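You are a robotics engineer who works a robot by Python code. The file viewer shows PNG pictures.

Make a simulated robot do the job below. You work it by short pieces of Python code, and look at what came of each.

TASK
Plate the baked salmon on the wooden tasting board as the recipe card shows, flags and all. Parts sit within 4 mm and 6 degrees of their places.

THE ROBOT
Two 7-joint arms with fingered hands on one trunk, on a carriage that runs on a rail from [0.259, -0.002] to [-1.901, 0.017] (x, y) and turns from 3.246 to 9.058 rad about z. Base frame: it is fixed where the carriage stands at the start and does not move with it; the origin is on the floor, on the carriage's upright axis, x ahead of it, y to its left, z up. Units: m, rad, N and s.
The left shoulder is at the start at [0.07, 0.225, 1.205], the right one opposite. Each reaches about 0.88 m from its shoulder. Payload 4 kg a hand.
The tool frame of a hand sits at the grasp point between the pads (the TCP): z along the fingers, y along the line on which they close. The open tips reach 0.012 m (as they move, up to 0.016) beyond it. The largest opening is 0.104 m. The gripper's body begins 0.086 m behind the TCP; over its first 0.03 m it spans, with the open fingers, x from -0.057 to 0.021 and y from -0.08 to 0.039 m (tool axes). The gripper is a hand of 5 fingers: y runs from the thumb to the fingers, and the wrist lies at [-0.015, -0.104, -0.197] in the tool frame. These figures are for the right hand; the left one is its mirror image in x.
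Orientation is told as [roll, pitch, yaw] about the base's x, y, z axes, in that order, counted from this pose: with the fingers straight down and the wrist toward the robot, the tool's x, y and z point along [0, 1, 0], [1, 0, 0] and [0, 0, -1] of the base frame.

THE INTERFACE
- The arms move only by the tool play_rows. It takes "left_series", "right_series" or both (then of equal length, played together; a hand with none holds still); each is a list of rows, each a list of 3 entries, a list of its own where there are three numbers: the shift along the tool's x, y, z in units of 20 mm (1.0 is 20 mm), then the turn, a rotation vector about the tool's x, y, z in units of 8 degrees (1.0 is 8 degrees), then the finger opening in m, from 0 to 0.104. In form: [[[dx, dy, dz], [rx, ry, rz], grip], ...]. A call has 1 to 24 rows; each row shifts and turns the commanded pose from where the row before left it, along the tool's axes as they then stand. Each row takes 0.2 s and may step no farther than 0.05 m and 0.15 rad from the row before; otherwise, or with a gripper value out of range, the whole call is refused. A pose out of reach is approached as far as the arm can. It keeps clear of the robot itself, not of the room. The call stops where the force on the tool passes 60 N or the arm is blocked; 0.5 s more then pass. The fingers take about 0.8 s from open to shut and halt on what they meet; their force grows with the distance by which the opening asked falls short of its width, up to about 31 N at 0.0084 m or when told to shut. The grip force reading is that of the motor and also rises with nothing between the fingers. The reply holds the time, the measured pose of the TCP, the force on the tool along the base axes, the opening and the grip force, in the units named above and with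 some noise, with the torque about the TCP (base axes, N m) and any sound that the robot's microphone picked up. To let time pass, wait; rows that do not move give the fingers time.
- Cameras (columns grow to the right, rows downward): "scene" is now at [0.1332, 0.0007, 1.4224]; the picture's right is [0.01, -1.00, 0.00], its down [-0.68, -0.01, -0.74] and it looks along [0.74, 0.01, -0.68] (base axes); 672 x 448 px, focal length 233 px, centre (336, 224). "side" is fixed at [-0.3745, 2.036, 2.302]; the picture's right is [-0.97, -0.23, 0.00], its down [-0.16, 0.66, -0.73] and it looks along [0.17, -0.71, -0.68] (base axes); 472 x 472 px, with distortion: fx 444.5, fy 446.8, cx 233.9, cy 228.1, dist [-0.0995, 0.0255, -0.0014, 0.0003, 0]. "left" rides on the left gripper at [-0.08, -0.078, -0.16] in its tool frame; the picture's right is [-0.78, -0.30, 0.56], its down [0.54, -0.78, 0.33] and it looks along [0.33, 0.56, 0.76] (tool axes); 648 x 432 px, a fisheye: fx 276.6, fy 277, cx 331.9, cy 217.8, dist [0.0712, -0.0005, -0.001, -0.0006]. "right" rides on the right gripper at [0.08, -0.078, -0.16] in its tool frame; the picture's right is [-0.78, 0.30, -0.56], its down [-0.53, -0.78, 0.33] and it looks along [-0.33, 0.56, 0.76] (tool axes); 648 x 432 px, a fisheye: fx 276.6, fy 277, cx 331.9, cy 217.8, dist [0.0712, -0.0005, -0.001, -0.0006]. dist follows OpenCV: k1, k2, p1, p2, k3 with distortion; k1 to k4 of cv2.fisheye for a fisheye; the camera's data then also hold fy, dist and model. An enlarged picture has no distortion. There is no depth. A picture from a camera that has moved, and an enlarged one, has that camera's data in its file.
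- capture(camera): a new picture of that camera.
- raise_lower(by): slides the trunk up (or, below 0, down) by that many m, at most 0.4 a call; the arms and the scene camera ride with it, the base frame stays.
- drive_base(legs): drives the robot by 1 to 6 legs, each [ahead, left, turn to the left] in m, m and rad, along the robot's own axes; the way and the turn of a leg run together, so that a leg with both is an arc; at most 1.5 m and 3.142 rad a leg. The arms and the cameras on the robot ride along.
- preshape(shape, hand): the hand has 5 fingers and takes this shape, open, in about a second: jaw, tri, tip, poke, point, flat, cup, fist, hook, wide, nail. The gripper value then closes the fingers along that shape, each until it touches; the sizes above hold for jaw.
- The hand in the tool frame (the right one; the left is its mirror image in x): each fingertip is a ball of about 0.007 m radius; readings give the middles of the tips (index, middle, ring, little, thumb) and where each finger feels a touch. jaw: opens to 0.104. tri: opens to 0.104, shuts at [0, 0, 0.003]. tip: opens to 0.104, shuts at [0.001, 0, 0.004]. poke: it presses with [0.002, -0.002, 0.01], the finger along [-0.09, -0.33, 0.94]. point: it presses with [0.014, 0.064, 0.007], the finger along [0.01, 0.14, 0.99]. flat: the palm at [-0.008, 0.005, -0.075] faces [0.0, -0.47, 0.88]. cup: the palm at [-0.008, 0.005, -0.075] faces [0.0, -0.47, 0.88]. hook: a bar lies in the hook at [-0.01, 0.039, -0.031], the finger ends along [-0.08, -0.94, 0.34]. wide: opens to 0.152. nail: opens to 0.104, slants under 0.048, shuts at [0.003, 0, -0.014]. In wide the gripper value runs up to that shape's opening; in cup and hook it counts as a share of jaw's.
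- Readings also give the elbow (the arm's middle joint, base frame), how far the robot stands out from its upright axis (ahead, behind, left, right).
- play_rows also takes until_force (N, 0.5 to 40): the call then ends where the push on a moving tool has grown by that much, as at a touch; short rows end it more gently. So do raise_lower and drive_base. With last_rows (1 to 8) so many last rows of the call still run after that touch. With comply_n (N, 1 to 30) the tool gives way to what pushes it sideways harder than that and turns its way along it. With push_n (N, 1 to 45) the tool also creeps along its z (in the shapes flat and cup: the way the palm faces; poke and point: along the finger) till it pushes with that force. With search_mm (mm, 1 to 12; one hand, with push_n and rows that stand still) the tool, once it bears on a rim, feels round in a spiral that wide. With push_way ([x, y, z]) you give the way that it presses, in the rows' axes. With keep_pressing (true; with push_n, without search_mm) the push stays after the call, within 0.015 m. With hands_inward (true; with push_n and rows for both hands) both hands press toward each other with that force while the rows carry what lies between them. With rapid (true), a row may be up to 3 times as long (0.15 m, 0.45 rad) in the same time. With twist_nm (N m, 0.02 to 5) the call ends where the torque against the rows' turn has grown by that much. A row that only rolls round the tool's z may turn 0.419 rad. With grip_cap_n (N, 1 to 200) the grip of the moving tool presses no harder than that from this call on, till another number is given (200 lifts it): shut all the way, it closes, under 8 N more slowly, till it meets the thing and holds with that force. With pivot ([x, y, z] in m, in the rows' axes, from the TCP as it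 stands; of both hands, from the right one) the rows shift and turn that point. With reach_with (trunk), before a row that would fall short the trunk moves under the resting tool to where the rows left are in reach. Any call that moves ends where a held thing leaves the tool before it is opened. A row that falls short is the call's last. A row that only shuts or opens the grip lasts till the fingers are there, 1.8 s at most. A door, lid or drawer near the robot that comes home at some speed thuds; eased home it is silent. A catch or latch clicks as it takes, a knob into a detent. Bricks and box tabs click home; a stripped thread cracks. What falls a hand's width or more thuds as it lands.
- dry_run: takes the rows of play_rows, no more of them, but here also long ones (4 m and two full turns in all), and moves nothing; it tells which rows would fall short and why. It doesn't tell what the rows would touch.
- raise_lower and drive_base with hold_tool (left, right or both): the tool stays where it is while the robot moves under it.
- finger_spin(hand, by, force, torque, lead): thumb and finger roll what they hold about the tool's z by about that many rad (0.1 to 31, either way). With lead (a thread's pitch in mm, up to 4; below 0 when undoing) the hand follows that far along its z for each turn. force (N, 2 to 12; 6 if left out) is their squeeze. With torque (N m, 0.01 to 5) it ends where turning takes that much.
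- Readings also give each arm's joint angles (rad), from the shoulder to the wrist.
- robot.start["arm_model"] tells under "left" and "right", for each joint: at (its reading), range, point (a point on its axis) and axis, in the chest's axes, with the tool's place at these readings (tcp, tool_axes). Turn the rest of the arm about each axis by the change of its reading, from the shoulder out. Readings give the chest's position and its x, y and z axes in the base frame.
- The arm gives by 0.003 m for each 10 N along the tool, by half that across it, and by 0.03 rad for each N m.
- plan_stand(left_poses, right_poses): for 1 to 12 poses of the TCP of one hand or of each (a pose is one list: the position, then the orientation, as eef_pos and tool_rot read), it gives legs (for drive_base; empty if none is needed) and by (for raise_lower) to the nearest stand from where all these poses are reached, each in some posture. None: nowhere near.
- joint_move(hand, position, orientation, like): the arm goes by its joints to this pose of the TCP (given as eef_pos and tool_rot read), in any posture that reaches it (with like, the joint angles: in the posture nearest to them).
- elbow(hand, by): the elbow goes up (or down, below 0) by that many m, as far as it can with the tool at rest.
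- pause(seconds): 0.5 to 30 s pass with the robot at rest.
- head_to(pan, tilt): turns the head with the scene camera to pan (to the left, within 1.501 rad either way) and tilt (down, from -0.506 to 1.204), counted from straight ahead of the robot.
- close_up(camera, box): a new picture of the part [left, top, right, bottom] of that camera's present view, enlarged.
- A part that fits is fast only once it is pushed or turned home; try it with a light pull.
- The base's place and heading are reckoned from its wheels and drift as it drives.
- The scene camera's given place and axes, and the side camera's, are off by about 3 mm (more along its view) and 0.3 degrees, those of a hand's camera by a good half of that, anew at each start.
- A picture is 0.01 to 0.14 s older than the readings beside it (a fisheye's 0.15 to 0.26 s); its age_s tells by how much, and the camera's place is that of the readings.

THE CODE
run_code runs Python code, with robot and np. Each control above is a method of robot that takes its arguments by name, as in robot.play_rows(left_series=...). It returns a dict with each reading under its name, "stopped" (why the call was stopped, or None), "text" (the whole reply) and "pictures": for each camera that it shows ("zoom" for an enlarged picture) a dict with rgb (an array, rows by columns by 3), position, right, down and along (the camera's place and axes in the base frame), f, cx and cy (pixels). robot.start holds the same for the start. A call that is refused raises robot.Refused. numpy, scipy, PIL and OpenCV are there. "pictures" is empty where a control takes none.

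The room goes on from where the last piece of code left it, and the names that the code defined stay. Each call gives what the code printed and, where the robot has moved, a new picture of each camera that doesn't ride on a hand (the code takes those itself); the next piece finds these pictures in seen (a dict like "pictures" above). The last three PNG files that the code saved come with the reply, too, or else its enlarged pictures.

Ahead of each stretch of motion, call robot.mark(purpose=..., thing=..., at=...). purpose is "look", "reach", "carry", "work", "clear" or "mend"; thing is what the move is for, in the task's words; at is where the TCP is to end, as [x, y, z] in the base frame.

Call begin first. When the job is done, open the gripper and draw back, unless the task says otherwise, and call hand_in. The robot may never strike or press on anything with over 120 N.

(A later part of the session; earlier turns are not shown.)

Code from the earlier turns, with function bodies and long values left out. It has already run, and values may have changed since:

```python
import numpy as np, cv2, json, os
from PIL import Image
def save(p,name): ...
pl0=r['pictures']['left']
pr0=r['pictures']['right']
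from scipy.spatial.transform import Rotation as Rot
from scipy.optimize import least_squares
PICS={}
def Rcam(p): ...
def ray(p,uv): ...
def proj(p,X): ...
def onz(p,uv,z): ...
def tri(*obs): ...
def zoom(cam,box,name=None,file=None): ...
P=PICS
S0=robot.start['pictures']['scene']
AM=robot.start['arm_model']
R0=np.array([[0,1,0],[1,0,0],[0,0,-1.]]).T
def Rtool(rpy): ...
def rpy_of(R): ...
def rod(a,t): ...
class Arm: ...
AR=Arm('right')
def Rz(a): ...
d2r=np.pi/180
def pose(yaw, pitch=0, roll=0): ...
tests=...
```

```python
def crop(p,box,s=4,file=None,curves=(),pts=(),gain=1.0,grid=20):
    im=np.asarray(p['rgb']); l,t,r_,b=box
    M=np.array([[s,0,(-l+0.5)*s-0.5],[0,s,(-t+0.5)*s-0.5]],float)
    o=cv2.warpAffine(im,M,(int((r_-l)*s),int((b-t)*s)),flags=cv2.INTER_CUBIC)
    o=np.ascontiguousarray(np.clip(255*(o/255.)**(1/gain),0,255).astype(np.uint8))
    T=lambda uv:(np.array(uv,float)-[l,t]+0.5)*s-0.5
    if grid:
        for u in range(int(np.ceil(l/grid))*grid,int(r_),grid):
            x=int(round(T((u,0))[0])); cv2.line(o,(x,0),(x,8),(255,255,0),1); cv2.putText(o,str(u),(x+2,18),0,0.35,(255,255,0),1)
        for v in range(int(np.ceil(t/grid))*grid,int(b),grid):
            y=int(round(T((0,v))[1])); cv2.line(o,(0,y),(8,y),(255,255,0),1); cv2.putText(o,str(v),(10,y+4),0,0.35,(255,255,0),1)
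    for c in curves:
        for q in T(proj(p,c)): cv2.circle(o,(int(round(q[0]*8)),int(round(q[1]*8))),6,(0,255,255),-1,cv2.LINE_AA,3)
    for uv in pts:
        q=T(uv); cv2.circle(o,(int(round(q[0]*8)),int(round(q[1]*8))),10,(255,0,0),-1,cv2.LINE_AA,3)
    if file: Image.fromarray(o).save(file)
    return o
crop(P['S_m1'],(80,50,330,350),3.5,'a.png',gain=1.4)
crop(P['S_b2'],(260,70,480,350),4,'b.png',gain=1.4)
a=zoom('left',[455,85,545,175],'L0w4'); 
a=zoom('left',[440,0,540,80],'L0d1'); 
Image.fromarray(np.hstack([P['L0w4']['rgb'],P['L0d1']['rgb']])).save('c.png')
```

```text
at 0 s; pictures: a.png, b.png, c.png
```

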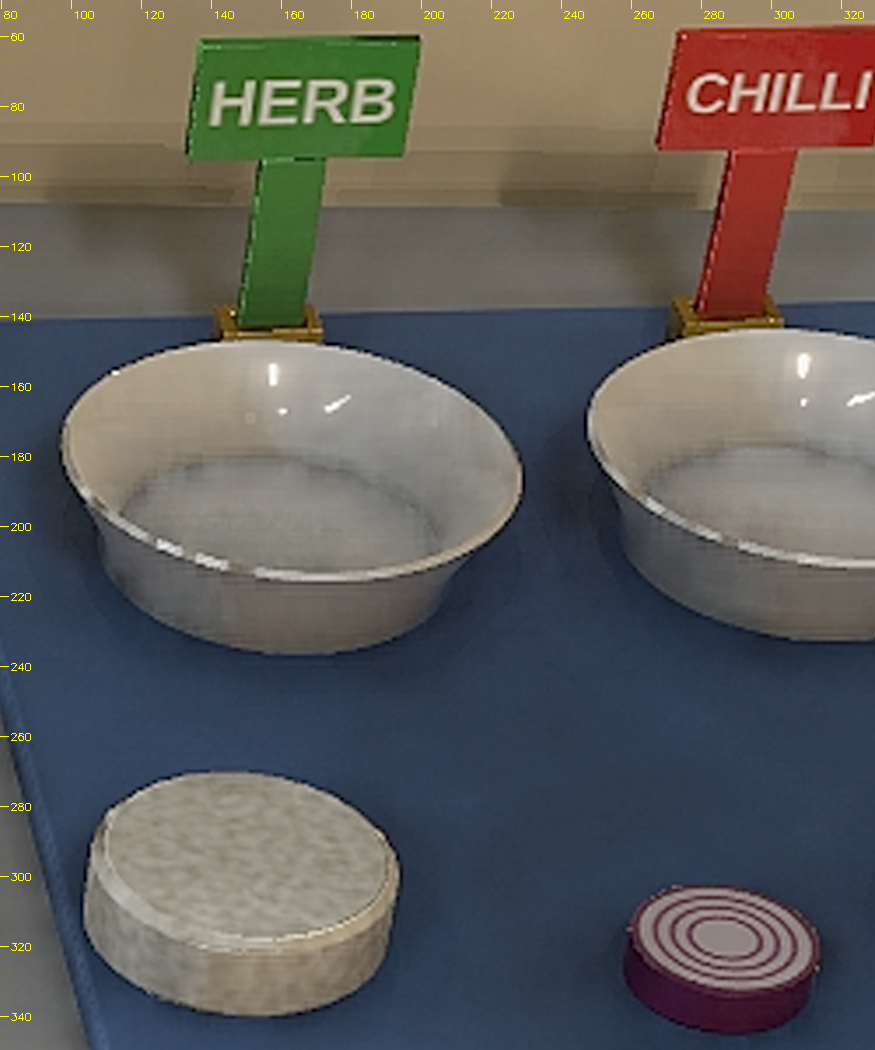

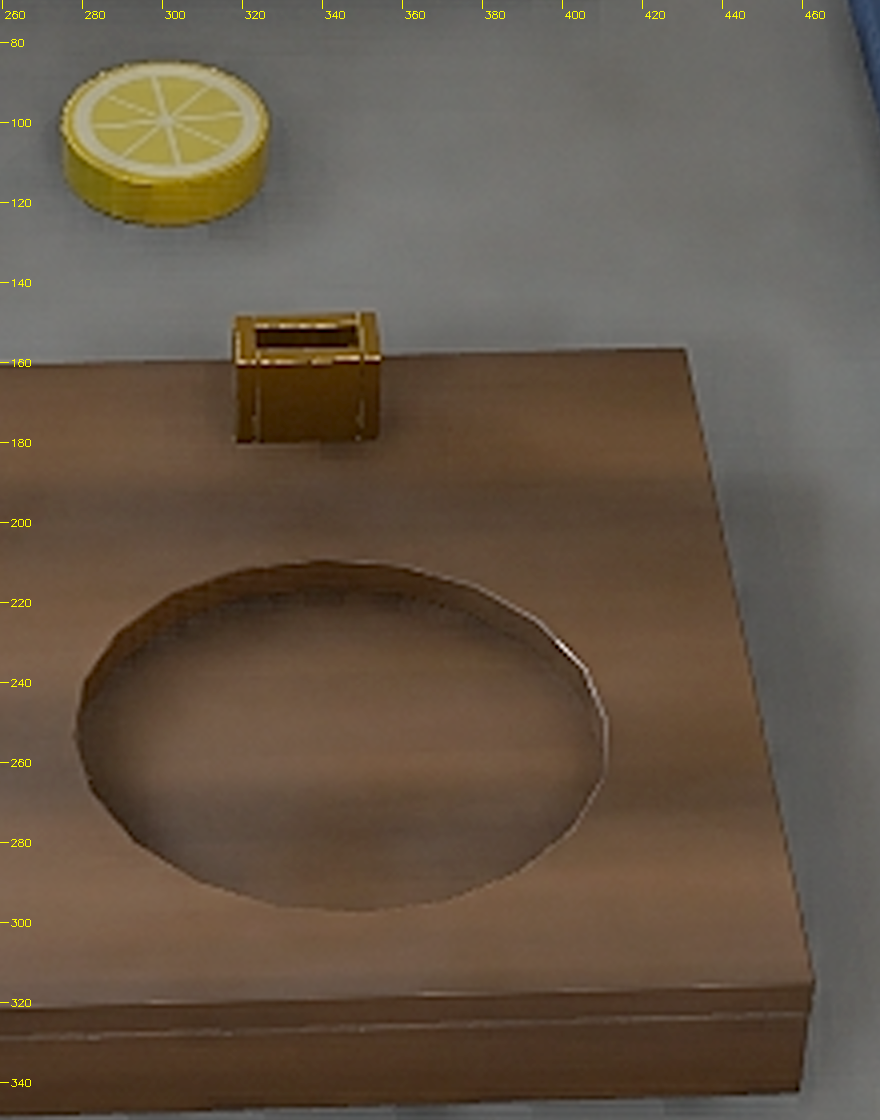

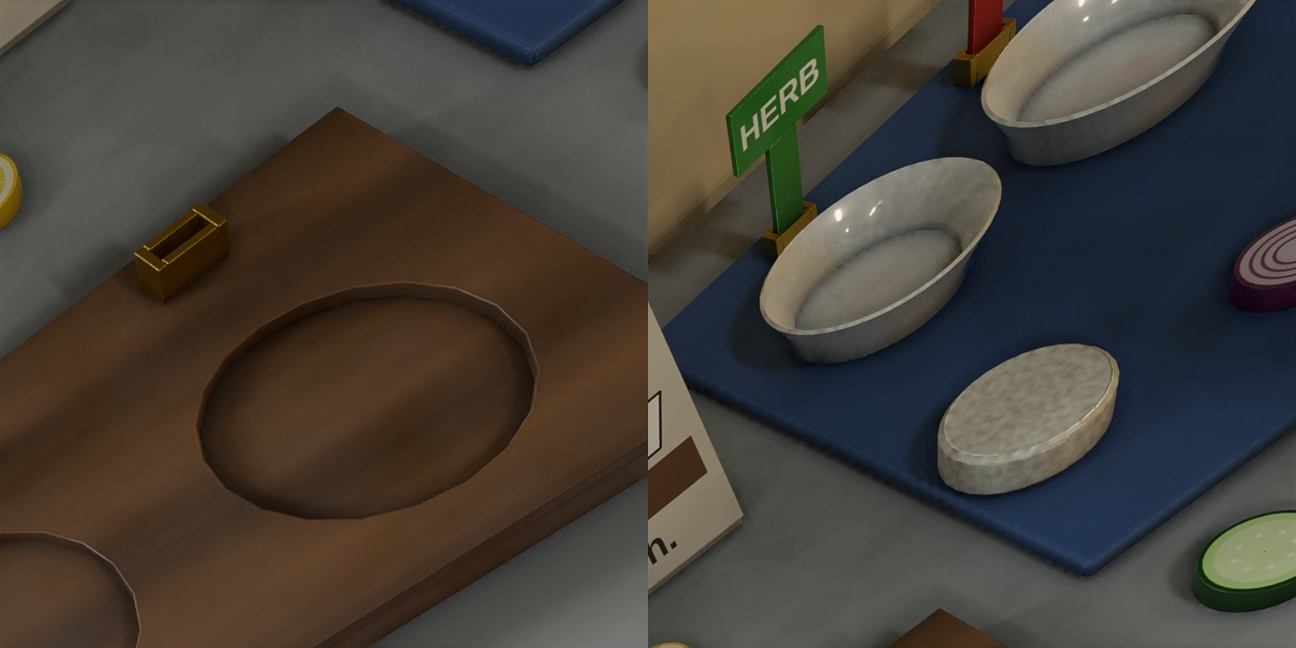

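```python
def circ(c,r,n=72):
    t=np.linspace(0,2*np.pi,n,endpoint=False); return np.c_[c[0]+r*np.cos(t),c[1]+r*np.sin(t),np.full(n,c[2])]
def rad_res(p,uvs,c,r): return [np.linalg.norm(onz(p,uv,c[2])[:2]-c[:2])-r for uv in uvs]
p=P['S_m1']
rim=[(97.5,177),(152,146.5),(228.7,187),(175,215.5),(112,156),(200,156),(120,204),(215,205)]
bot=[(167,236.5),(115,220),(140,233),(195,231),(205,222),(108.5,208)]
flo=[(115,194),(130,184),(152,180),(180,185),(204,200)]
zb=0.887
f=lambda v: np.r_[rad_res(p,rim,np.array([v[0],v[1],v[2]]),v[3]),rad_res(p,bot,np.array([v[0],v[1],zb]),v[4]),rad_res(p,flo,np.array([v[0],v[1],v[6]]),v[5])]*1000
s=least_squares(f,[.98,-.18,.915,.045,.035,.03,.89]); print('dish',s.x,np.round(s.fun,1))
top=[(109,290),(145,270.5),(190,298),(155,318.5),(125,312),(180,312),(170,277)]
bot=[(104,310),(150,339.5),(120,333),(180,333),(191,318)]
f=lambda v: np.r_[rad_res(p,top,np.array([v[0],v[1],v[2]]),v[3]),rad_res(p,bot,np.array([v[0],v[1],zb]),v[4])]*1000
s=least_squares(f,[.86,-.16,.905,.028,.028]); print('rice',s.x,np.round(s.fun,1))
top=[(259.5,316),(284,302.5),(313.8,320),(290,333),(270,329),(305,308)]
bot=[(258,326),(288,344.5),(270,341),(305,340),(311,333)]
s=least_squares(f,[.85,-.25,.897,.017,.017]); print('onion',s.x,np.round(s.fun,1))
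p=P['S_b2']
w=[(278,253),(341,209.5),(411.5,256),(348,297),(289,227.5),(405,236),(293,279.5),(402,277)]
f=lambda v: np.array(rad_res(p,w,np.array([v[0],v[1],.903]),v[2]))*1000
s=least_squares(f,[.71,-.03,.038]); print('well',s.x,np.round(s.fun,1))
def vert(p,uvb,uvt,zb):
    B=onz(p,uvb,zb); o,d=ray(p,uvt); t=((B-o)[:2]@d[:2])/(d[:2]@d[:2]); return B,(o+t*d)
print('board',vert(p,(463,315.5),(459.5,342),.903)); print('layer',vert(p,(463,315.5),(462,322.5),.903))
print('holder',vert(p,(318.5,180),(318.5,160),.903),vert(p,(354,179),(354.5,159),.903))
for uv in [(318.5,160),(354.5,159),(318,148.7),(353.5,147.7),(323.3,151),(348.8,150.2),(323.5,157),(349,156.3)]: print(onz(p,uv,.918))
p=P['S_m1']
for uv in [(137,61),(200,60),(133,95),(195,94),(154,95),(172.5,94.5),(148,142.5),(166.5,142.3)]:
    o,d=ray(p,uv); print(o+d*(1.064-o[0])/d[0])
```

```text
dish [ 0.9913 -0.1847  0.9109  0.0457  0.0351  0.0331  0.8908] [-0.3  0.6 -0.1  0.3 -0.1 -0.2  0.4 -0.6 -0.1  0.2 -0.1  0.3 -0.4  0.1 -0.3 -0.4  0.4 -0.3  0.6]
rice [ 0.866  -0.1603  0.9022  0.0258  0.0279] [-0.1  0.8 -0.1  0.1  0.4 -0.4 -0.7 -0.7 -0.4  0.6 -0.1  0.6]
onion [ 0.8503 -0.2458  0.8959  0.0169  0.0165] [-0.  -0.5  0.  -0.7  0.7  0.5 -0.3 -0.2  0.5 -0.5  0.5]
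well [ 0.7158 -0.0328  0.0371] [ 0.2 -0.4  0.2 -0.3  0.2  0.1 -0.1  0. ]
board (array([ 0.6652, -0.0944,  0.903 ]), array([ 0.6652, -0.0944,  0.8829]))
layer (array([ 0.6652, -0.0944,  0.903 ]), array([ 0.6652, -0.0944,  0.8977]))
holder (array([ 0.7796, -0.019 ,  0.903 ]), array([ 0.7796, -0.0187,  0.918 ])) (array([ 0.7807, -0.0401,  0.903 ]), array([ 0.7807, -0.0399,  0.918 ]))
[ 0.7796 -0.0187  0.918 ]
[ 0.7807 -0.0399  0.918 ]
[ 0.7904 -0.0186  0.918 ]
[ 0.7916 -0.0396  0.918 ]
[ 0.7882 -0.0217  0.918 ]
[ 0.7891 -0.0368  0.918 ]
[ 0.7825 -0.0217  0.918 ]
[ 0.7833 -0.0367  0.918 ]
[ 1.064  -0.1693  0.9641]
[ 1.064 -0.214  0.965]
[ 1.064  -0.1696  0.9376]
[ 1.064  -0.2144  0.9386]
[ 1.064  -0.1848  0.9377]
[ 1.064  -0.1981  0.9382]
[ 1.064  -0.1853  0.8992]
[ 1.064  -0.199   0.8994]
at 0 s; pictures: none, as the robot has not moved
```

```python
def swivel_solutions(arm,p,R,n=72):
    # analytic-ish: wrist centre fixed, sweep the elbow circle, solve by local IK
    S=arm.p[1]; W0=arm.p[5]; E0=arm.p[3]
    lu=np.linalg.norm(E0-S); lf=np.linalg.norm(W0-E0)
    W=p+R@(arm.R.T@(W0-arm.tcp)); d=np.linalg.norm(W-S)
    return d,lu+lf
def best(arm,p,R,branch,N=14,rs=np.random.RandomState(0)):
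    out=[]
    for i in range(N):
        q=np.array([rs.uniform(.4,1.9),rs.uniform(0,1.8),rs.uniform(-2.2,-.6),rs.uniform(.6,2.2),-2.1,1.1,-1.9])
        if branch: q[4]+=np.pi; q[5]*=-1; q[6]+=np.pi
        q,e=arm.ik(p,R,q,it=60,center=0.3)
        if e<1e-3 and (q[5]<0)==bool(branch):
            out.append((np.min(np.minimum(q-arm.rng[:,0],arm.rng[:,1]-q)),q))
    return max(out,key=lambda t:t[0]) if out else None
T2={'f4r0':([1.08,-0.49,0.955],pose(3,0,0)),'f4r-15':([1.08,-0.49,0.955],pose(3,0,-15)),'f4r-25':([1.08,-0.49,0.955],pose(3,0,-25)),'f3r0':([1.075,-0.39,0.955],pose(3,0,0)),
'h1r0':([.765,.296,.99],pose(3,0,0)),'h1r-15':([.765,.296,.99],pose(3,0,-15)),'h1r-25':([.765,.296,.99],pose(3,0,-25))}
print(pose(3,0,-15)@[-0.015,-0.104,-0.197])
for (bx,hd,cz) in [(0.257,15,1.2),(0.257,22,1.2),(0.257,28,1.2)]:
    print('stand',bx,hd,cz)
    for k,(p,R) in T2.items():
        Rb=Rz(hd*d2r); pc=Rb.T@(np.array(p)-[bx,0,cz])
        s='  %-8s d=%.3f/%.3f'%((k,)+swivel_solutions(AR,pc,Rb.T@R))
        for br in (0,1):
            b=best(AR,pc,Rb.T@R,br,N=6)
            s+=' | none' if b is None else ' | m=%.2f %s el %s'%(b[0],np.round(b[1],1),np.round(Rb@AR.fk(b[1])[2][3]+[bx,0,cz],2))
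        print(s)
```

```text
[-0.1058  0.031   0.1942]
stand 0.257 15 1.2
  f4r0     d=0.672/0.661 | none | none
  f4r-15   d=0.647/0.661 | none | m=0.49 [ 1.3  0.9 -1.   0.5  1.1 -0.9 -0.3] el [ 0.66 -0.39  1.15]
  f4r-25   d=0.634/0.661 | none | m=0.66 [ 1.3  0.9 -1.1  0.7  0.9 -0.9 -0.1] el [ 0.65 -0.4   1.14]
  f3r0     d=0.627/0.661 | none | m=0.73 [ 1.2  0.9 -0.9  0.8  1.2 -1.  -0. ] el [ 0.65 -0.4   1.14]
  h1r0     d=0.551/0.661 | m=0.22 [ 1.8 -0.2 -1.9  1.3 -1.9  1.4 -1.4] el [ 0.68 -0.04  1.26] | m=0.25 [ 1.5 -0.2 -1.6  1.3  0.9 -1.6  1.6] el [ 0.69 -0.04  1.19]
  h1r-15   d=0.594/0.661 | m=0.04 [ 1.8 -0.4 -1.9  1.  -1.9  1.6 -1.6] el [0.64 0.01 1.25] | m=0.07 [ 1.5 -0.3 -1.6  1.   0.9 -1.8  1.4] el [0.65 0.01 1.19]
  h1r-25   d=0.624/0.661 | none | none
stand 0.257 22 1.2
  f4r0     d=0.660/0.661 | none | m=0.22 [ 1.3  1.  -0.6  0.3  1.1 -1.  -0.6] el [ 0.69 -0.36  1.16]
  f4r-15   d=0.633/0.661 | none | m=0.67 [ 1.2  1.2 -1.1  0.7  1.2 -0.9 -0.2] el [ 0.66 -0.41  1.16]
  f4r-25   d=0.619/0.661 | none | m=0.80 [ 1.2  1.2 -1.1  0.8  1.  -0.9 -0. ] el [ 0.65 -0.41  1.15]
  f3r0     d=0.611/0.661 | none | m=0.87 [ 1.2  1.2 -1.1  0.9  1.3 -0.9  0. ] el [ 0.65 -0.41  1.15]
  h1r0     d=0.525/0.661 | m=0.37 [ 1.8 -0.  -1.9  1.4 -1.9  1.4 -1.3] el [ 0.7  -0.03  1.27] | m=0.35 [ 1.6  0.  -1.6  1.4  0.9 -1.7  1.7] el [ 0.72 -0.04  1.19]
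  h1r-15   d=0.569/0.661 | m=0.20 [ 1.8 -0.2 -1.9  1.2 -1.8  1.6 -1.5] el [0.67 0.02 1.27] | m=0.24 [ 1.6 -0.2 -1.7  1.2  1.  -1.8  1.5] el [0.69 0.01 1.21]
  h1r-25   d=0.598/0.661 | m=0.09 [ 1.8 -0.3 -2.   1.  -1.8  1.7 -1.7] el [0.65 0.05 1.25] | m=0.13 [ 1.6 -0.3 -1.7  1.   1.  -1.9  1.4] el [0.66 0.04 1.2 ]
stand 0.257 28 1.2
  f4r0     d=0.653/0.661 | none | m=0.41 [ 1.1  1.2 -0.6  0.4  1.3 -1.  -0.5] el [ 0.68 -0.38  1.15]
  f4r-15   d=0.625/0.661 | none | m=0.75 [ 1.1  1.3 -1.1  0.8  1.3 -0.9 -0.2] el [ 0.66 -0.41  1.17]
  f4r-25   d=0.609/0.661 | none | m=0.88 [ 1.1  1.4 -1.1  0.9  1.  -0.9  0. ] el [ 0.65 -0.42  1.16]
  f3r0     d=0.601/0.661 | none | m=0.94 [ 1.1  1.4 -1.1  1.   1.5 -0.9  0. ] el [ 0.65 -0.42  1.17]
  h1r0     d=0.501/0.661 | m=0.51 [ 1.8  0.1 -1.9  1.5 -1.9  1.5 -1.2] el [ 0.73 -0.03  1.28] | m=0.32 [ 1.6  0.2 -1.6  1.5  1.  -1.7  1.8] el [ 0.74 -0.04  1.2 ]
  h1r-15   d=0.546/0.661 | m=0.34 [ 1.8 -0.1 -2.   1.3 -1.8  1.6 -1.4] el [0.7  0.02 1.28] | m=0.22 [ 1.6 -0.  -1.7  1.3  1.1 -1.8  1.6] el [0.71 0.01 1.22]
  h1r-25   d=0.576/0.661 | m=0.23 [ 1.8 -0.2 -2.   1.1 -1.8  1.7 -1.6] el [0.68 0.05 1.26] | m=0.13 [ 1.6 -0.1 -1.7  1.1  1.1 -1.9  1.5] el [0.69 0.04 1.22]
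at 0 s; pictures: none, as the robot has not moved
```

```python
def ortho(p,z,xr,yr,res=0.0003,file=None,grid=0.02,gain=1.3,curves=()):
    xs=np.arange(xr[1],xr[0],-res); ys=np.arange(yr[1],yr[0],-res)
    X,Y=np.meshgrid(xs,ys,indexing='ij'); uv=proj(p,np.c_[X.ravel(),Y.ravel(),np.full(X.size,z)]).reshape(X.shape+(2,)).astype(np.float32)
    o=cv2.remap(np.asarray(p['rgb']),uv[...,0],uv[...,1],cv2.INTER_CUBIC)
    o=np.ascontiguousarray(np.clip(255*(o/255.)**(1/gain),0,255).astype(np.uint8))
    if grid:
        gx=np.arange(np.ceil(xr[0]/grid),xr[1]/grid)*grid; gy=np.arange(np.ceil(yr[0]/grid),yr[1]/grid)*grid
        for x in gx:
            i=int(round((xr[1]-x)/res)); cv2.putText(o,'%.3f'%x,(0,i+4),0,0.35,(255,255,0),1)
            for y in gy:
                j=int(round((yr[1]-y)/res)); cv2.drawMarker(o,(j,i),(255,255,0),cv2.MARKER_CROSS,5,1)
        for y in gy:
            j=int(round((yr[1]-y)/res)); cv2.putText(o,'%.3f'%y,(j-18,10),0,0.33,(255,255,0),1)
    for c in curves:
        for q in np.atleast_2d(c): cv2.circle(o,(int(round((yr[1]-q[1])/res*8)),int(round((xr[1]-q[0])/res*8))),6,(0,255,255),-1,cv2.LINE_AA,3)
    if file: Image.fromarray(o).save(file)
    return o
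ortho(P['S_t'],0.906,(0.62,0.80),(-0.61,-0.26),file='a.png')
crop(P['S_t'],(200,140,620,340),3,'b.png',gain=1.4)
```

```text
at 0 s; pictures: a.png, b.png
```

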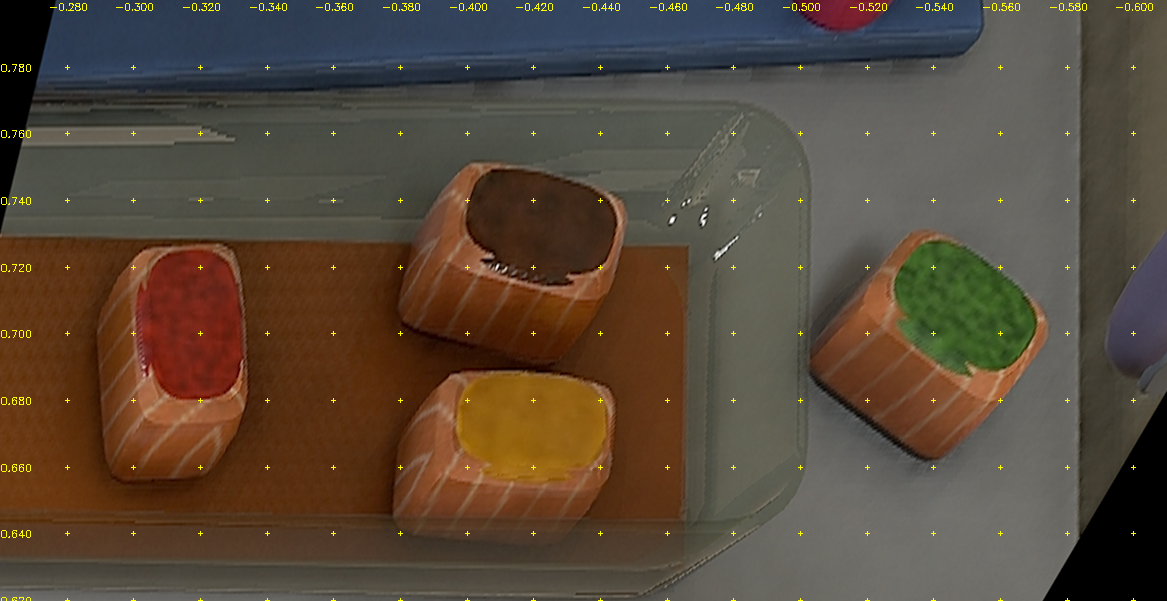

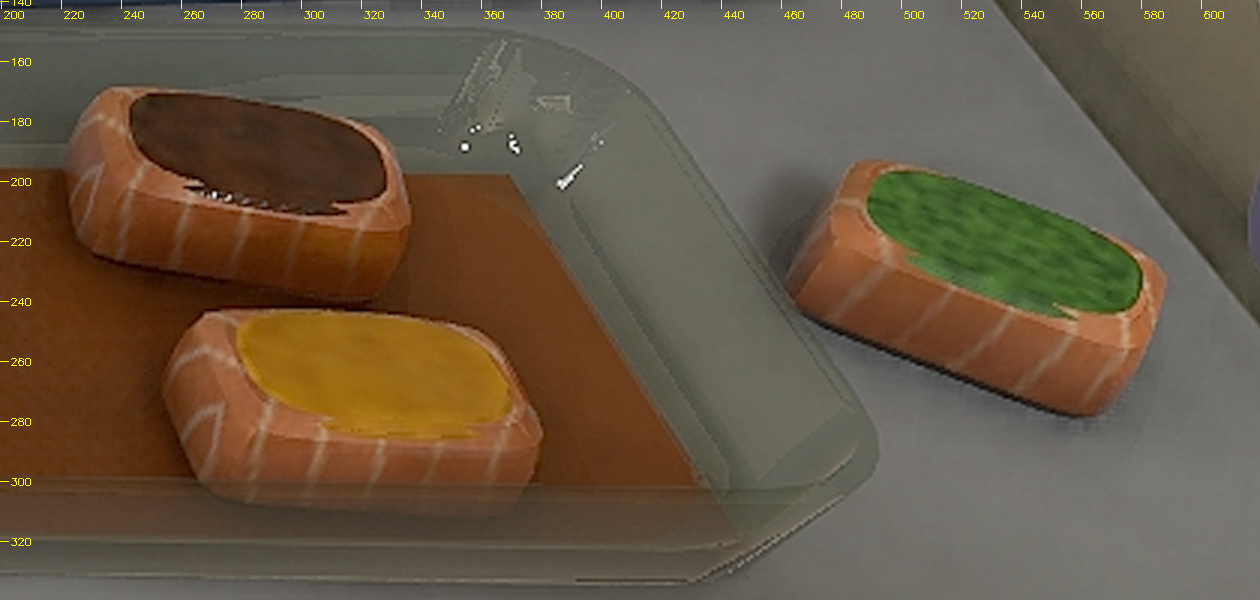

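```python
T3={'dish4':([1.005,-0.5,0.903],pose(-40)),'dish4h':([1.005,-0.5,1.0],pose(-40)),'dish1':([.99,-0.185,0.903],pose(-40)),
'w1_40':([.70,.293,.92],pose(40)),'w1_0':([.70,.293,.94],pose(3)),'w1_0h':([.70,.293,1.02],pose(3)),'w4_0':([.714,-.033,.93],pose(3)),'w4_0h':([.714,-.033,1.02],pose(3)),'w4_-30':([.714,-.033,.92],pose(-30)),'w4_40':([.714,-.033,.92],pose(40)),
'chilli92':([.70,-.315,.90],pose(92)),'chilli-88':([.70,-.315,.90],pose(-88)),'honey':([.669,-.415,.9],pose(-5)),'honeyh':([.669,-.415,1.0],pose(-5)),'soy':([.73,-.42,.9],pose(-16)),'herb':([.708,-.55,.895],pose(-38)),'cuc':([.755,-.165,.89],pose(0)),'rad':([.83,-.53,.89],pose(-20))}
for (bx,hd,cz) in [(0.257,18,1.3),(0.257,22,1.3),(0.22,18,1.25),(0.257,20,1.35)]:
    print('stand',bx,hd,cz)
    for k,(p,R) in T3.items():
        Rb=Rz(hd*d2r); pc=Rb.T@(np.array(p)-[bx,0,cz])
        s='  %-9s d=%.3f'%(k,swivel_solutions(AR,pc,Rb.T@R)[0])
        b=best(AR,pc,Rb.T@R,1,N=4)
        s+=' | none' if b is None else ' | m=%.2f %s el %s'%(b[0],np.round(b[1],1),np.round(Rb@AR.fk(b[1])[2][3]+[bx,0,cz],2))
        print(s)
```

```text
stand 0.257 18 1.3
  dish4     d=0.613 | m=0.85 [ 0.9  1.1 -1.1  0.9  0.9 -0.8  1. ] el [ 0.61 -0.43  1.2 ]
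  dish4h    d=0.589 | m=0.98 [ 1.   1.2 -1.1  1.1  0.9 -1.   1. ] el [ 0.6  -0.46  1.24]
  dish1     d=0.549 | m=0.60 [ 0.9  0.8 -1.1  1.3  0.5 -1.4  1.6] el [ 0.66 -0.34  1.15]
  w1_40     d=0.505 | m=0.46 [ 1.   0.1 -1.5  1.5  0.4 -1.3  1.1] el [ 0.67 -0.1   1.12]
  w1_0      d=0.533 | m=0.28 [ 1.1 -0.1 -1.5  1.4  0.4 -1.7  1.7] el [ 0.65 -0.04  1.14]
  w1_0h     d=0.514 | m=0.29 [ 1.4 -0.1 -1.6  1.5  0.8 -1.7  1.8] el [ 0.69 -0.03  1.23]
  w4_0      d=0.311 | m=0.23 [ 0.5  0.8 -1.1  2.3  0.2 -1.7  1.4] el [ 0.59 -0.37  1.08]
  w4_0h     d=0.271 | m=0.09 [ 1.   0.9 -1.3  2.4  0.5 -1.8  1.6] el [ 0.65 -0.37  1.17]
  w4_-30    d=0.350 | none
  w4_40     d=0.320 | m=0.26 [ 0.5  1.  -1.   2.3  0.5 -1.1  0.8] el [ 0.57 -0.42  1.13]
  chilli92  d=0.445 | m=0.54 [ 1.   1.6 -1.7  1.8  2.3 -0.8 -1.7] el [ 0.49 -0.52  1.3 ]
  chilli-88 d=0.353 | m=0.20 [ 0.6  1.3 -1.2  2.1  0.8 -1.8  2.7] el [ 0.56 -0.48  1.22]
  honey     d=0.350 | m=0.36 [ 0.8  1.9 -1.9  2.1 -0.2 -0.5  2. ] el [ 0.42 -0.53  1.36]
  honeyh    d=0.303 | m=0.20 [ 0.8  2.2 -1.6  2.3  0.4 -0.4  1.5] el [ 0.36 -0.5   1.43]
  soy       d=0.375 | m=0.46 [ 0.4  1.8 -1.4  2.1  0.1 -0.6  2. ] el [ 0.48 -0.52  1.36]
  herb      d=0.432 | m=0.67 [ 0.7  1.9 -1.7  1.8  0.3 -0.5  2.1] el [ 0.44 -0.52  1.36]
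  cuc       d=0.334 | m=0.31 [ 0.4  1.2 -1.   2.2  0.3 -1.2  1.5] el [ 0.55 -0.47  1.17]
  rad       d=0.506 | m=0.91 [ 0.6  1.7 -1.4  1.5  0.8 -0.3  1.3] el [ 0.5  -0.52  1.31]
stand 0.257 22 1.3
  dish4     d=0.606 | m=0.91 [ 0.8  1.2 -1.1  0.9  0.9 -0.8  1.1] el [ 0.62 -0.44  1.22]
  dish4h    d=0.582 | m=1.04 [ 1.   1.4 -1.2  1.1  1.  -1.   1. ] el [ 0.6  -0.46  1.26]
  dish1     d=0.536 | m=0.61 [ 0.9  0.9 -1.1  1.4  0.5 -1.4  1.6] el [ 0.67 -0.35  1.16]
  w1_40     d=0.491 | m=0.54 [ 1.   0.1 -1.4  1.6  0.4 -1.3  1.1] el [ 0.68 -0.1   1.11]
  w1_0      d=0.519 | m=0.28 [ 1.1 -0.  -1.5  1.5  0.4 -1.7  1.8] el [ 0.67 -0.04  1.14]
  w1_0h     d=0.500 | m=0.24 [ 1.4 -0.  -1.6  1.5  0.7 -1.8  1.9] el [ 0.7  -0.03  1.23]
  w4_0      d=0.297 | m=0.18 [ 0.4  0.9 -1.   2.3  0.2 -1.7  1.4] el [ 0.6  -0.37  1.09]
  w4_0h     d=0.255 | m=0.04 [ 1.   1.  -1.4  2.5  0.6 -1.8  1.7] el [ 0.67 -0.37  1.2 ]
  w4_-30    d=0.336 | none
  w4_40     d=0.308 | m=0.22 [ 0.4  1.1 -0.9  2.3  0.4 -1.1  0.9] el [ 0.58 -0.43  1.14]
  chilli92  d=0.441 | m=0.50 [ 1.2  1.7 -1.9  1.8  2.4 -0.8 -1.8] el [ 0.5  -0.51  1.31]
  chilli-88 d=0.343 | m=0.22 [ 0.2  1.4 -0.9  2.2  0.8 -1.8  2.8] el [ 0.56 -0.48  1.23]
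  honey     d=0.350 | m=0.37 [ 0.9  2.  -2.   2.1 -0.3 -0.5  2.1] el [ 0.43 -0.51  1.37]
  honeyh    d=0.304 | m=0.20 [ 0.9  2.3 -1.7  2.3  0.4 -0.3  1.4] el [ 0.36 -0.49  1.43]
  soy       d=0.373 | m=0.45 [ 0.8  1.9 -1.7  2.1  0.1 -0.6  2. ] el [ 0.47 -0.51  1.36]
  herb      d=0.432 | m=0.62 [ 0.9  1.9 -1.9  1.8  0.2 -0.5  2.1] el [ 0.45 -0.51  1.37]
  cuc       d=0.324 | m=0.27 [ 0.1  1.2 -0.7  2.2  0.2 -1.2  1.5] el [ 0.55 -0.47  1.18]
  rad       d=0.504 | m=0.84 [ 0.6  1.7 -1.5  1.5  0.6 -0.3  1.5] el [ 0.52 -0.5   1.33]
stand 0.22 18 1.25
  dish4     d=0.631 | m=0.69 [ 1.   1.  -1.1  0.7  0.9 -0.9  0.9] el [ 0.6  -0.41  1.16]
  dish4h    d=0.616 | m=0.83 [ 1.2  1.1 -1.1  0.9  0.9 -1.1  0.8] el [ 0.6  -0.43  1.2 ]
  dish1     d=0.568 | m=0.61 [ 1.1  0.7 -1.2  1.2  0.6 -1.4  1.5] el [ 0.65 -0.33  1.14]
  w1_40     d=0.508 | m=0.49 [ 1.2  0.1 -1.6  1.5  0.6 -1.2  1.2] el [ 0.66 -0.1   1.14]
  w1_0      d=0.535 | m=0.31 [ 1.2 -0.1 -1.5  1.4  0.6 -1.7  1.7] el [ 0.64 -0.04  1.14]
  w1_0h     d=0.524 | m=0.31 [ 1.5 -0.1 -1.6  1.4  0.9 -1.7  1.8] el [ 0.66 -0.04  1.22]
  w4_0      d=0.315 | m=0.24 [ 0.8  0.9 -1.1  2.3  0.4 -1.7  1.4] el [ 0.6  -0.37  1.09]
  w4_0h     d=0.292 | m=0.16 [ 1.3  0.9 -1.4  2.4  0.8 -1.7  1.6] el [ 0.64 -0.37  1.19]
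  w4_-30    d=0.353 | m=0.07 [ 1.1  0.7 -1.6  2.1  0.6 -1.9  2.2] el [ 0.66 -0.31  1.14]
  w4_40     d=0.327 | m=0.28 [ 0.7  1.  -1.1  2.2  0.7 -1.1  0.8] el [ 0.57 -0.42  1.12]
  chilli92  d=0.454 | m=0.58 [ 1.   1.6 -1.5  1.8  2.3 -0.9 -1.6] el [ 0.46 -0.52  1.25]
  chilli-88 d=0.360 | m=0.12 [ 0.8  1.3 -1.2  2.1  0.9 -1.9  2.6] el [ 0.53 -0.48  1.19]
  honey     d=0.344 | m=0.34 [ 0.8  2.  -1.6  2.2  0.3 -0.4  1.6] el [ 0.37 -0.52  1.33]
  honeyh    d=0.313 | m=0.24 [ 0.6  2.2 -1.3  2.3  0.8 -0.4  1.2] el [ 0.33 -0.49  1.41]
  soy       d=0.376 | m=0.46 [ 0.6  1.9 -1.3  2.1  0.5 -0.6  1.6] el [ 0.42 -0.52  1.32]
  herb      d=0.431 | m=0.65 [ 0.8  1.9 -1.6  1.8  0.6 -0.6  1.7] el [ 0.39 -0.52  1.32]
  cuc       d=0.337 | m=0.32 [ 0.4  1.2 -0.8  2.2  0.4 -1.3  1.3] el [ 0.52 -0.47  1.13]
  rad       d=0.514 | m=0.91 [ 0.7  1.7 -1.3  1.5  1.1 -0.5  0.9] el [ 0.46 -0.52  1.26]
stand 0.257 20 1.35
  dish4     d=0.628 | m=0.72 [ 0.8  1.1 -1.2  0.8  0.9 -0.7  1.1] el [ 0.63 -0.41  1.24]
  dish4h    d=0.596 | m=0.98 [ 0.9  1.2 -1.1  1.   0.9 -0.9  1. ] el [ 0.61 -0.45  1.28]
  dish1     d=0.563 | m=0.70 [ 0.8  0.8 -1.1  1.2  0.5 -1.3  1.6] el [ 0.66 -0.33  1.19]
  w1_40     d=0.518 | m=0.48 [ 0.9  0.1 -1.4  1.5  0.3 -1.2  1.1] el [ 0.65 -0.11  1.13]
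  w1_0      d=0.544 | m=0.30 [ 0.9 -0.1 -1.4  1.3  0.2 -1.6  1.6] el [ 0.63 -0.05  1.14]
  w1_0h     d=0.518 | m=0.29 [ 1.2 -0.1 -1.6  1.5  0.6 -1.7  1.8] el [ 0.68 -0.04  1.23]
  w4_0      d=0.335 | m=0.31 [ 0.3  0.8 -1.   2.2  0.  -1.5  1.4] el [ 0.56 -0.37  1.11]
  w4_0h     d=0.283 | m=0.13 [ 0.7  0.9 -1.1  2.4  0.3 -1.7  1.5] el [ 0.63 -0.37  1.18]
  w4_-30    d=0.372 | m=0.06 [ 0.5  0.6 -1.2  2.1  0.1 -1.9  1.9] el [ 0.6  -0.31  1.1 ]
  w4_40     d=0.346 | m=0.35 [ 0.4  1.  -1.1  2.2  0.3 -1.   0.9] el [ 0.58 -0.42  1.18]
  chilli92  d=0.468 | m=0.38 [ 0.6  1.6 -1.4  1.7  2.5 -0.7 -1.9] el [ 0.53 -0.5   1.34]
  chilli-88 d=0.379 | m=0.26 [ 0.3  1.3 -1.   2.   0.7 -1.7  2.7] el [ 0.55 -0.47  1.24]
  honey     d=0.381 | m=0.48 [ 0.6  1.8 -1.8  2.  -0.5 -0.6  2.4] el [ 0.48 -0.51  1.39]
  honeyh    d=0.324 | m=0.27 [ 0.9  2.1 -1.8  2.2  0.1 -0.4  1.7] el [ 0.39 -0.51  1.45]
  soy       d=0.403 | m=0.56 [ 0.3  1.7 -1.4  2.  -0.1 -0.6  2.2] el [ 0.51 -0.51  1.38]
  herb      d=0.458 | m=0.64 [ 0.7  1.8 -1.9  1.7  0.  -0.5  2.4] el [ 0.48 -0.52  1.38]
  cuc       d=0.363 | m=0.41 [ 0.3  1.2 -1.1  2.1  0.1 -1.1  1.6] el [ 0.56 -0.46  1.22]
  rad       d=0.528 | m=0.98 [ 0.4  1.6 -1.4  1.4  0.4 -0.3  1.7] el [ 0.53 -0.5   1.34]
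at 0 s; pictures: none, as the robot has not moved
```

```python
robot.mark(purpose='reach',thing='dish',at=[1.005,-0.5,0.905])
r=robot.preshape(shape='tri',hand='right'); print(r['text'])
LAST=r
pt=np.array([0.56,-0.30,1.12]); Rt=pose(-35)
b=best(AR,pt-[0,0,1.2055],Rt,1,N=6); print(b)
q0=np.array(r['right_joint angles'])
for s in np.linspace(0,1,11):
    x,R,pts,ax=AR.fk(q0+(b[1]-q0)*s); x0=np.array(r['right_eef_pos']); x=x+[0,0,1.2055]
    u=(pt-x0)/np.linalg.norm(pt-x0); print(np.round(x,2),'dev %.2f'%np.linalg.norm(np.cross(x-x0,u)),np.round(pts[3]+[0,0,1.2055],2))
a=zoom('scene',[470,60,640,240],'hand_tri','a.png')
r=robot.capture(camera='right'); save(r['pictures']['right'],'b.png')
```

```text
time: 0.9
left_eef_pos: [0.5951, 0.1922, 1.115]
left_tool_rot: [0.0, 0.004, 0.002]
left_force: [-0.8, 1.0, -0.7]
left_moment: [0.0, 0.01, -0.01]
left_gripper_width: 0.1034
left_grip_force: 0.1
left_shape: jaw
left_fingertips: [[-0.0058, 0.0579, 0.0029], [0.0114, 0.0583, 0.0039], [0.0276, 0.06, 0.0], [0.0431, 0.0572, -0.0196], [-0.0004, -0.0586, 0.0013]]
left_joint angles: [1.154, 0.571, -0.637, 1.831, 0.775, -1.871, 0.71]
left_elbow: [0.3458, 0.3992, 1.0996]
right_eef_pos: [0.4441, -0.2732, 1.203]
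right_tool_rot: [0.001, -0.001, 0.0]
right_force: [-0.8, -0.4, 0.1]
right_moment: [0.02, 0.04, 0.01]
right_gripper_width: 0.1019
right_grip_force: 0.0
right_shape: tri
right_fingertips: [[0.0094, 0.0578, 0.0024], [-0.0095, 0.0593, 0.0041], [-0.0249, -0.0081, -0.0497], [-0.0365, -0.0093, -0.0556], [0.0001, -0.059, 0.0019]]
right_joint angles: [1.466, 1.087, -0.705, 2.189, -1.742, 1.895, -2.213]
right_elbow: [0.2405, -0.5216, 1.2009]
trunk travel left (down, up): [-0.7, 0.24]
robot x, y, heading: [-0.0002, 0.0025, -0.005]
stands out: [0.671, 2.122, 0.478, 0.599]
chest position: [0.0005, -0.0, 1.2055]
chest axes: [[1.0, 0.0, 0.0], [0.0, 1.0, 0.0], [0.0, 0.0, 1.0]]
head pan, tilt: [0.009, 0.745]
(np.float64(0.2680579970301582), array([ 1.7616,  0.983 , -1.4653,  1.9174,  1.107 , -1.7391,  1.4432]))
[ 0.44 -0.27  1.2 ] dev 0.00 [ 0.24 -0.52  1.2 ]
[ 0.43 -0.17  1.22] dev 0.10 [ 0.24 -0.52  1.21]
[ 0.41 -0.09  1.28] dev 0.17 [ 0.25 -0.52  1.21]
[ 0.41 -0.05  1.36] dev 0.22 [ 0.25 -0.51  1.21]
[ 0.44 -0.06  1.44] dev 0.27 [ 0.25 -0.51  1.22]
[ 0.51 -0.1   1.47] dev 0.30 [ 0.26 -0.51  1.22]
[ 0.59 -0.15  1.45] dev 0.31 [ 0.26 -0.51  1.23]
[ 0.65 -0.2   1.38] dev 0.27 [ 0.26 -0.5   1.23]
[ 0.66 -0.24  1.28] dev 0.20 [ 0.27 -0.5   1.24]
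[ 0.63 -0.27  1.19] dev 0.10 [ 0.27 -0.5   1.24]
[ 0.56 -0.3   1.12] dev 0.00 [ 0.27 -0.5   1.25]
at 1 s; pictures: scene, side, a.png, b.png
```

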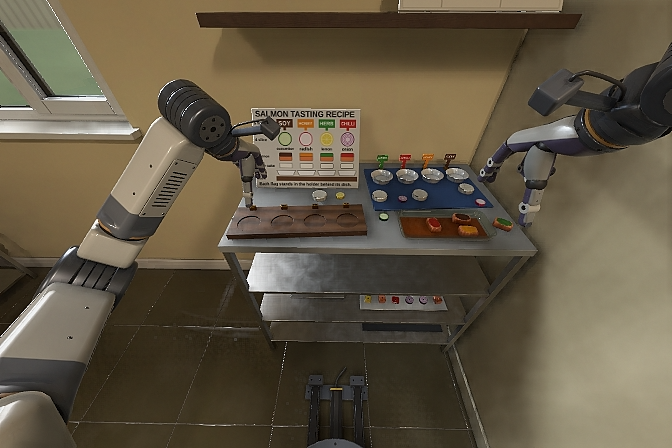

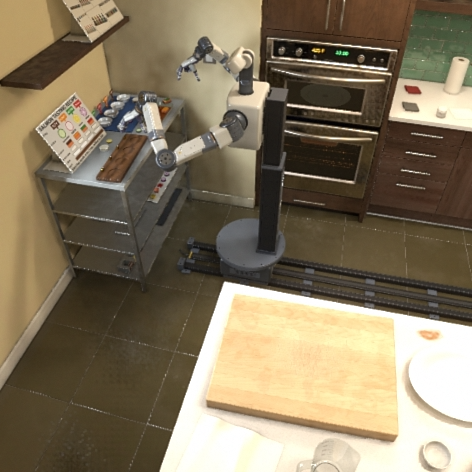

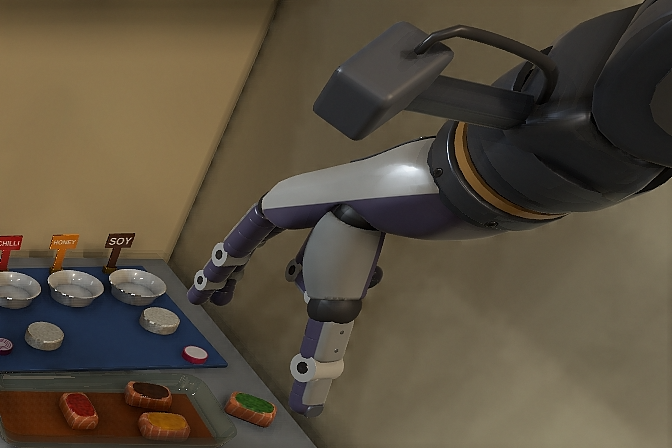

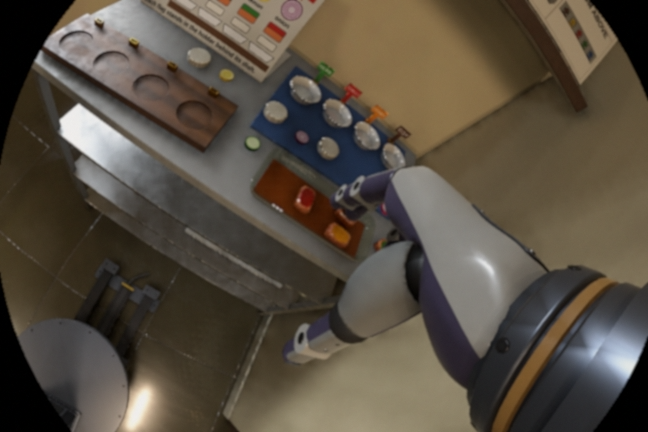

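```python
a=zoom('right',[270,150,420,380],'R0hand'); PICS['R0tri']=robot.capture(camera='right')['pictures']['right']; READ0=LAST
robot.mark(purpose='reach',thing='dish',at=[0.727,-0.123,1.203])
r=robot.drive_base(legs=[[0.222,0,0.32]]); print(r['text'])
r=robot.head_to(pan=-0.55,tilt=0.85); LAST=r; print(r['text'])
```

```text
time: 3.3
left_eef_pos: [0.7197, 0.3673, 1.1164]
left_tool_rot: [0.001, -0.002, 0.322]
left_force: [-0.3, 0.1, 0.3]
left_moment: [0.0, -0.02, 0.0]
left_gripper_width: 0.1034
left_grip_force: 0.0
left_shape: jaw
left_fingertips: [[-0.0058, 0.0579, 0.0029], [0.0114, 0.0583, 0.0039], [0.0276, 0.06, 0.0], [0.0431, 0.0572, -0.0196], [-0.0004, -0.0586, 0.0013]]
left_joint angles: [1.154, 0.571, -0.637, 1.831, 0.775, -1.871, 0.71]
left_elbow: [0.4196, 0.4847, 1.0996]
right_eef_pos: [0.724, -0.122, 1.2037]
right_tool_rot: [-0.001, 0.001, 0.321]
right_force: [-0.6, -0.1, 0.9]
right_moment: [0.02, 0.01, -0.01]
right_gripper_width: 0.1019
right_grip_force: 0.0
right_shape: tri
right_fingertips: [[0.0094, 0.0578, 0.0024], [-0.0095, 0.0593, 0.0041], [-0.0248, -0.0066, -0.055], [-0.0364, -0.0077, -0.0618], [0.0004, -0.0594, 0.0017]]
right_joint angles: [1.466, 1.087, -0.705, 2.189, -1.742, 1.895, -2.213]
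right_elbow: [0.6056, -0.4209, 1.201]
trunk travel left (down, up): [-0.7, 0.24]
robot x, y, heading: [0.2139, -0.0047, 0.318]
stands out: [0.67, 2.252, 0.876, 0.599]
chest position: [0.2158, -0.0025, 1.2056]
chest axes: [[0.9491, 0.315, 0.0006], [-0.315, 0.9491, 0.0002], [-0.0006, -0.0003, 1.0]]
head pan, tilt: [0.009, 0.745]
time: 4.7
left_eef_pos: [0.721, 0.3676, 1.1153]
left_tool_rot: [0.001, 0.0, 0.322]
left_force: [-0.4, 0.0, -0.1]
left_moment: [-0.01, -0.03, 0.0]
left_gripper_width: 0.1034
left_grip_force: 0.0
left_shape: jaw
left_fingertips: [[-0.0058, 0.0579, 0.0029], [0.0114, 0.0583, 0.0039], [0.0276, 0.06, 0.0], [0.0431, 0.0572, -0.0196], [-0.0004, -0.0586, 0.0013]]
left_joint angles: [1.154, 0.571, -0.637, 1.831, 0.775, -1.871, 0.71]
left_elbow: [0.4196, 0.4847, 1.0996]
right_eef_pos: [0.7242, -0.1215, 1.203]
right_tool_rot: [-0.001, 0.001, 0.321]
right_force: [-0.4, -1.5, -0.2]
right_moment: [-0.02, 0.03, -0.02]
right_gripper_width: 0.1019
right_grip_force: 0.0
right_shape: tri
right_fingertips: [[0.0094, 0.0578, 0.0024], [-0.0095, 0.0593, 0.0041], [-0.0248, -0.0066, -0.055], [-0.0364, -0.0077, -0.0618], [0.0004, -0.0594, 0.0017]]
right_joint angles: [1.466, 1.087, -0.705, 2.189, -1.742, 1.895, -2.213]
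right_elbow: [0.6093, -0.4222, 1.2025]
trunk travel left (down, up): [-0.7, 0.24]
robot x, y, heading: [0.214, -0.0047, 0.318]
stands out: [0.671, 2.253, 0.876, 0.599]
chest position: [0.2166, -0.0019, 1.2048]
chest axes: [[0.9491, 0.3151, 0.0], [-0.3151, 0.9491, 0.0], [0.0, 0.0, 1.0]]
head pan, tilt: [-0.55, 0.848]
at 5 s; pictures: scene, side, 028_zoom.png
```

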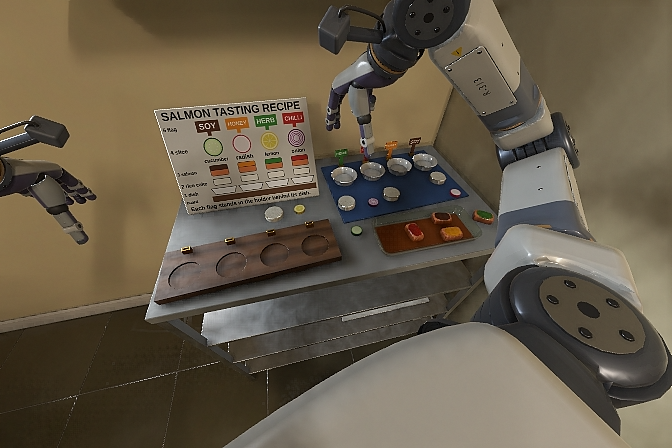

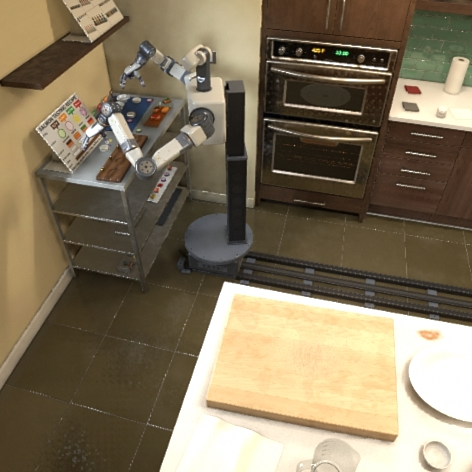

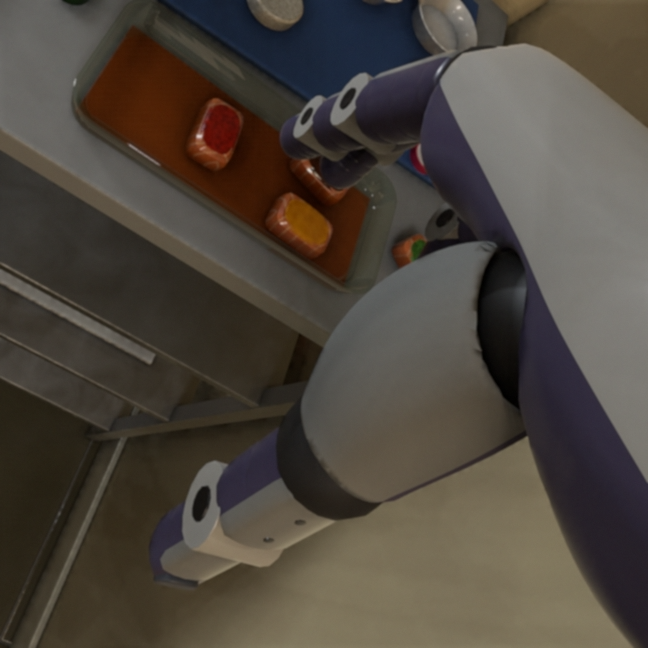

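```python
def cap(cam,name=None,file=None):
    p=robot.capture(camera=cam)['pictures'][cam]; p['cam']=cam
    if name: PICS[name]=p
    if file: save(p,file)
    return p
def zoom_at(cam,X,rad,name=None,file=None,full=None,minpx=16):
    full=full or cap(cam); H,W=full['rgb'].shape[:2]
    X=np.array(X,float); pts=np.array([X+rad*np.array(d) for d in [(1,0,0),(-1,0,0),(0,1,0),(0,-1,0),(.7,.7,0),(.7,-.7,0),(-.7,.7,0),(-.7,-.7,0),(0,0,.5),(0,0,-.5)]])
    uv=proj(full,pts); lo=uv.min(0); hi=uv.max(0); c=(lo+hi)/2; h=np.maximum((hi-lo)/2,minpx)
    box=[max(0,c[0]-h[0]),max(0,c[1]-h[1]),min(W,c[0]+h[0]),min(H,c[1]+h[1])]
    p=zoom(cam,box,name,file); p['cam']=cam; return p
fs=cap('scene','S1'); fr=cap('right','R1','a.png'); fl=cap('left','L1','b.png')
tiles={'b1':([.72,.26,.9],.12),'b2':([.76,.06,.9],.12),'b3':([.80,-.12,.9],.12),'m1':([.96,-.24,.91],.14),'m2':([.95,-.44,.91],.15),'t1':([.72,-.34,.9],.11),'t2':([.73,-.49,.9],.11)}
for k,(X,rad) in tiles.items(): zoom_at('scene',X,rad,'S1'+k,full=fs); print(k,P['S1'+k]['f'])
ims=[P['S1'+k]['rgb'] for k in tiles]; Image.fromarray(np.vstack([np.hstack(ims[0:2]),np.hstack(ims[2:4]),np.hstack([ims[4],ims[6]])])).save('c.png')
```

```text
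b1 1274.3
b2 1536.6
b3 1801.6
m1 2035.5
m2 1888.4
t1 1865.9
t2 2048.8
at 5 s; pictures: a.png, b.png, c.png
```

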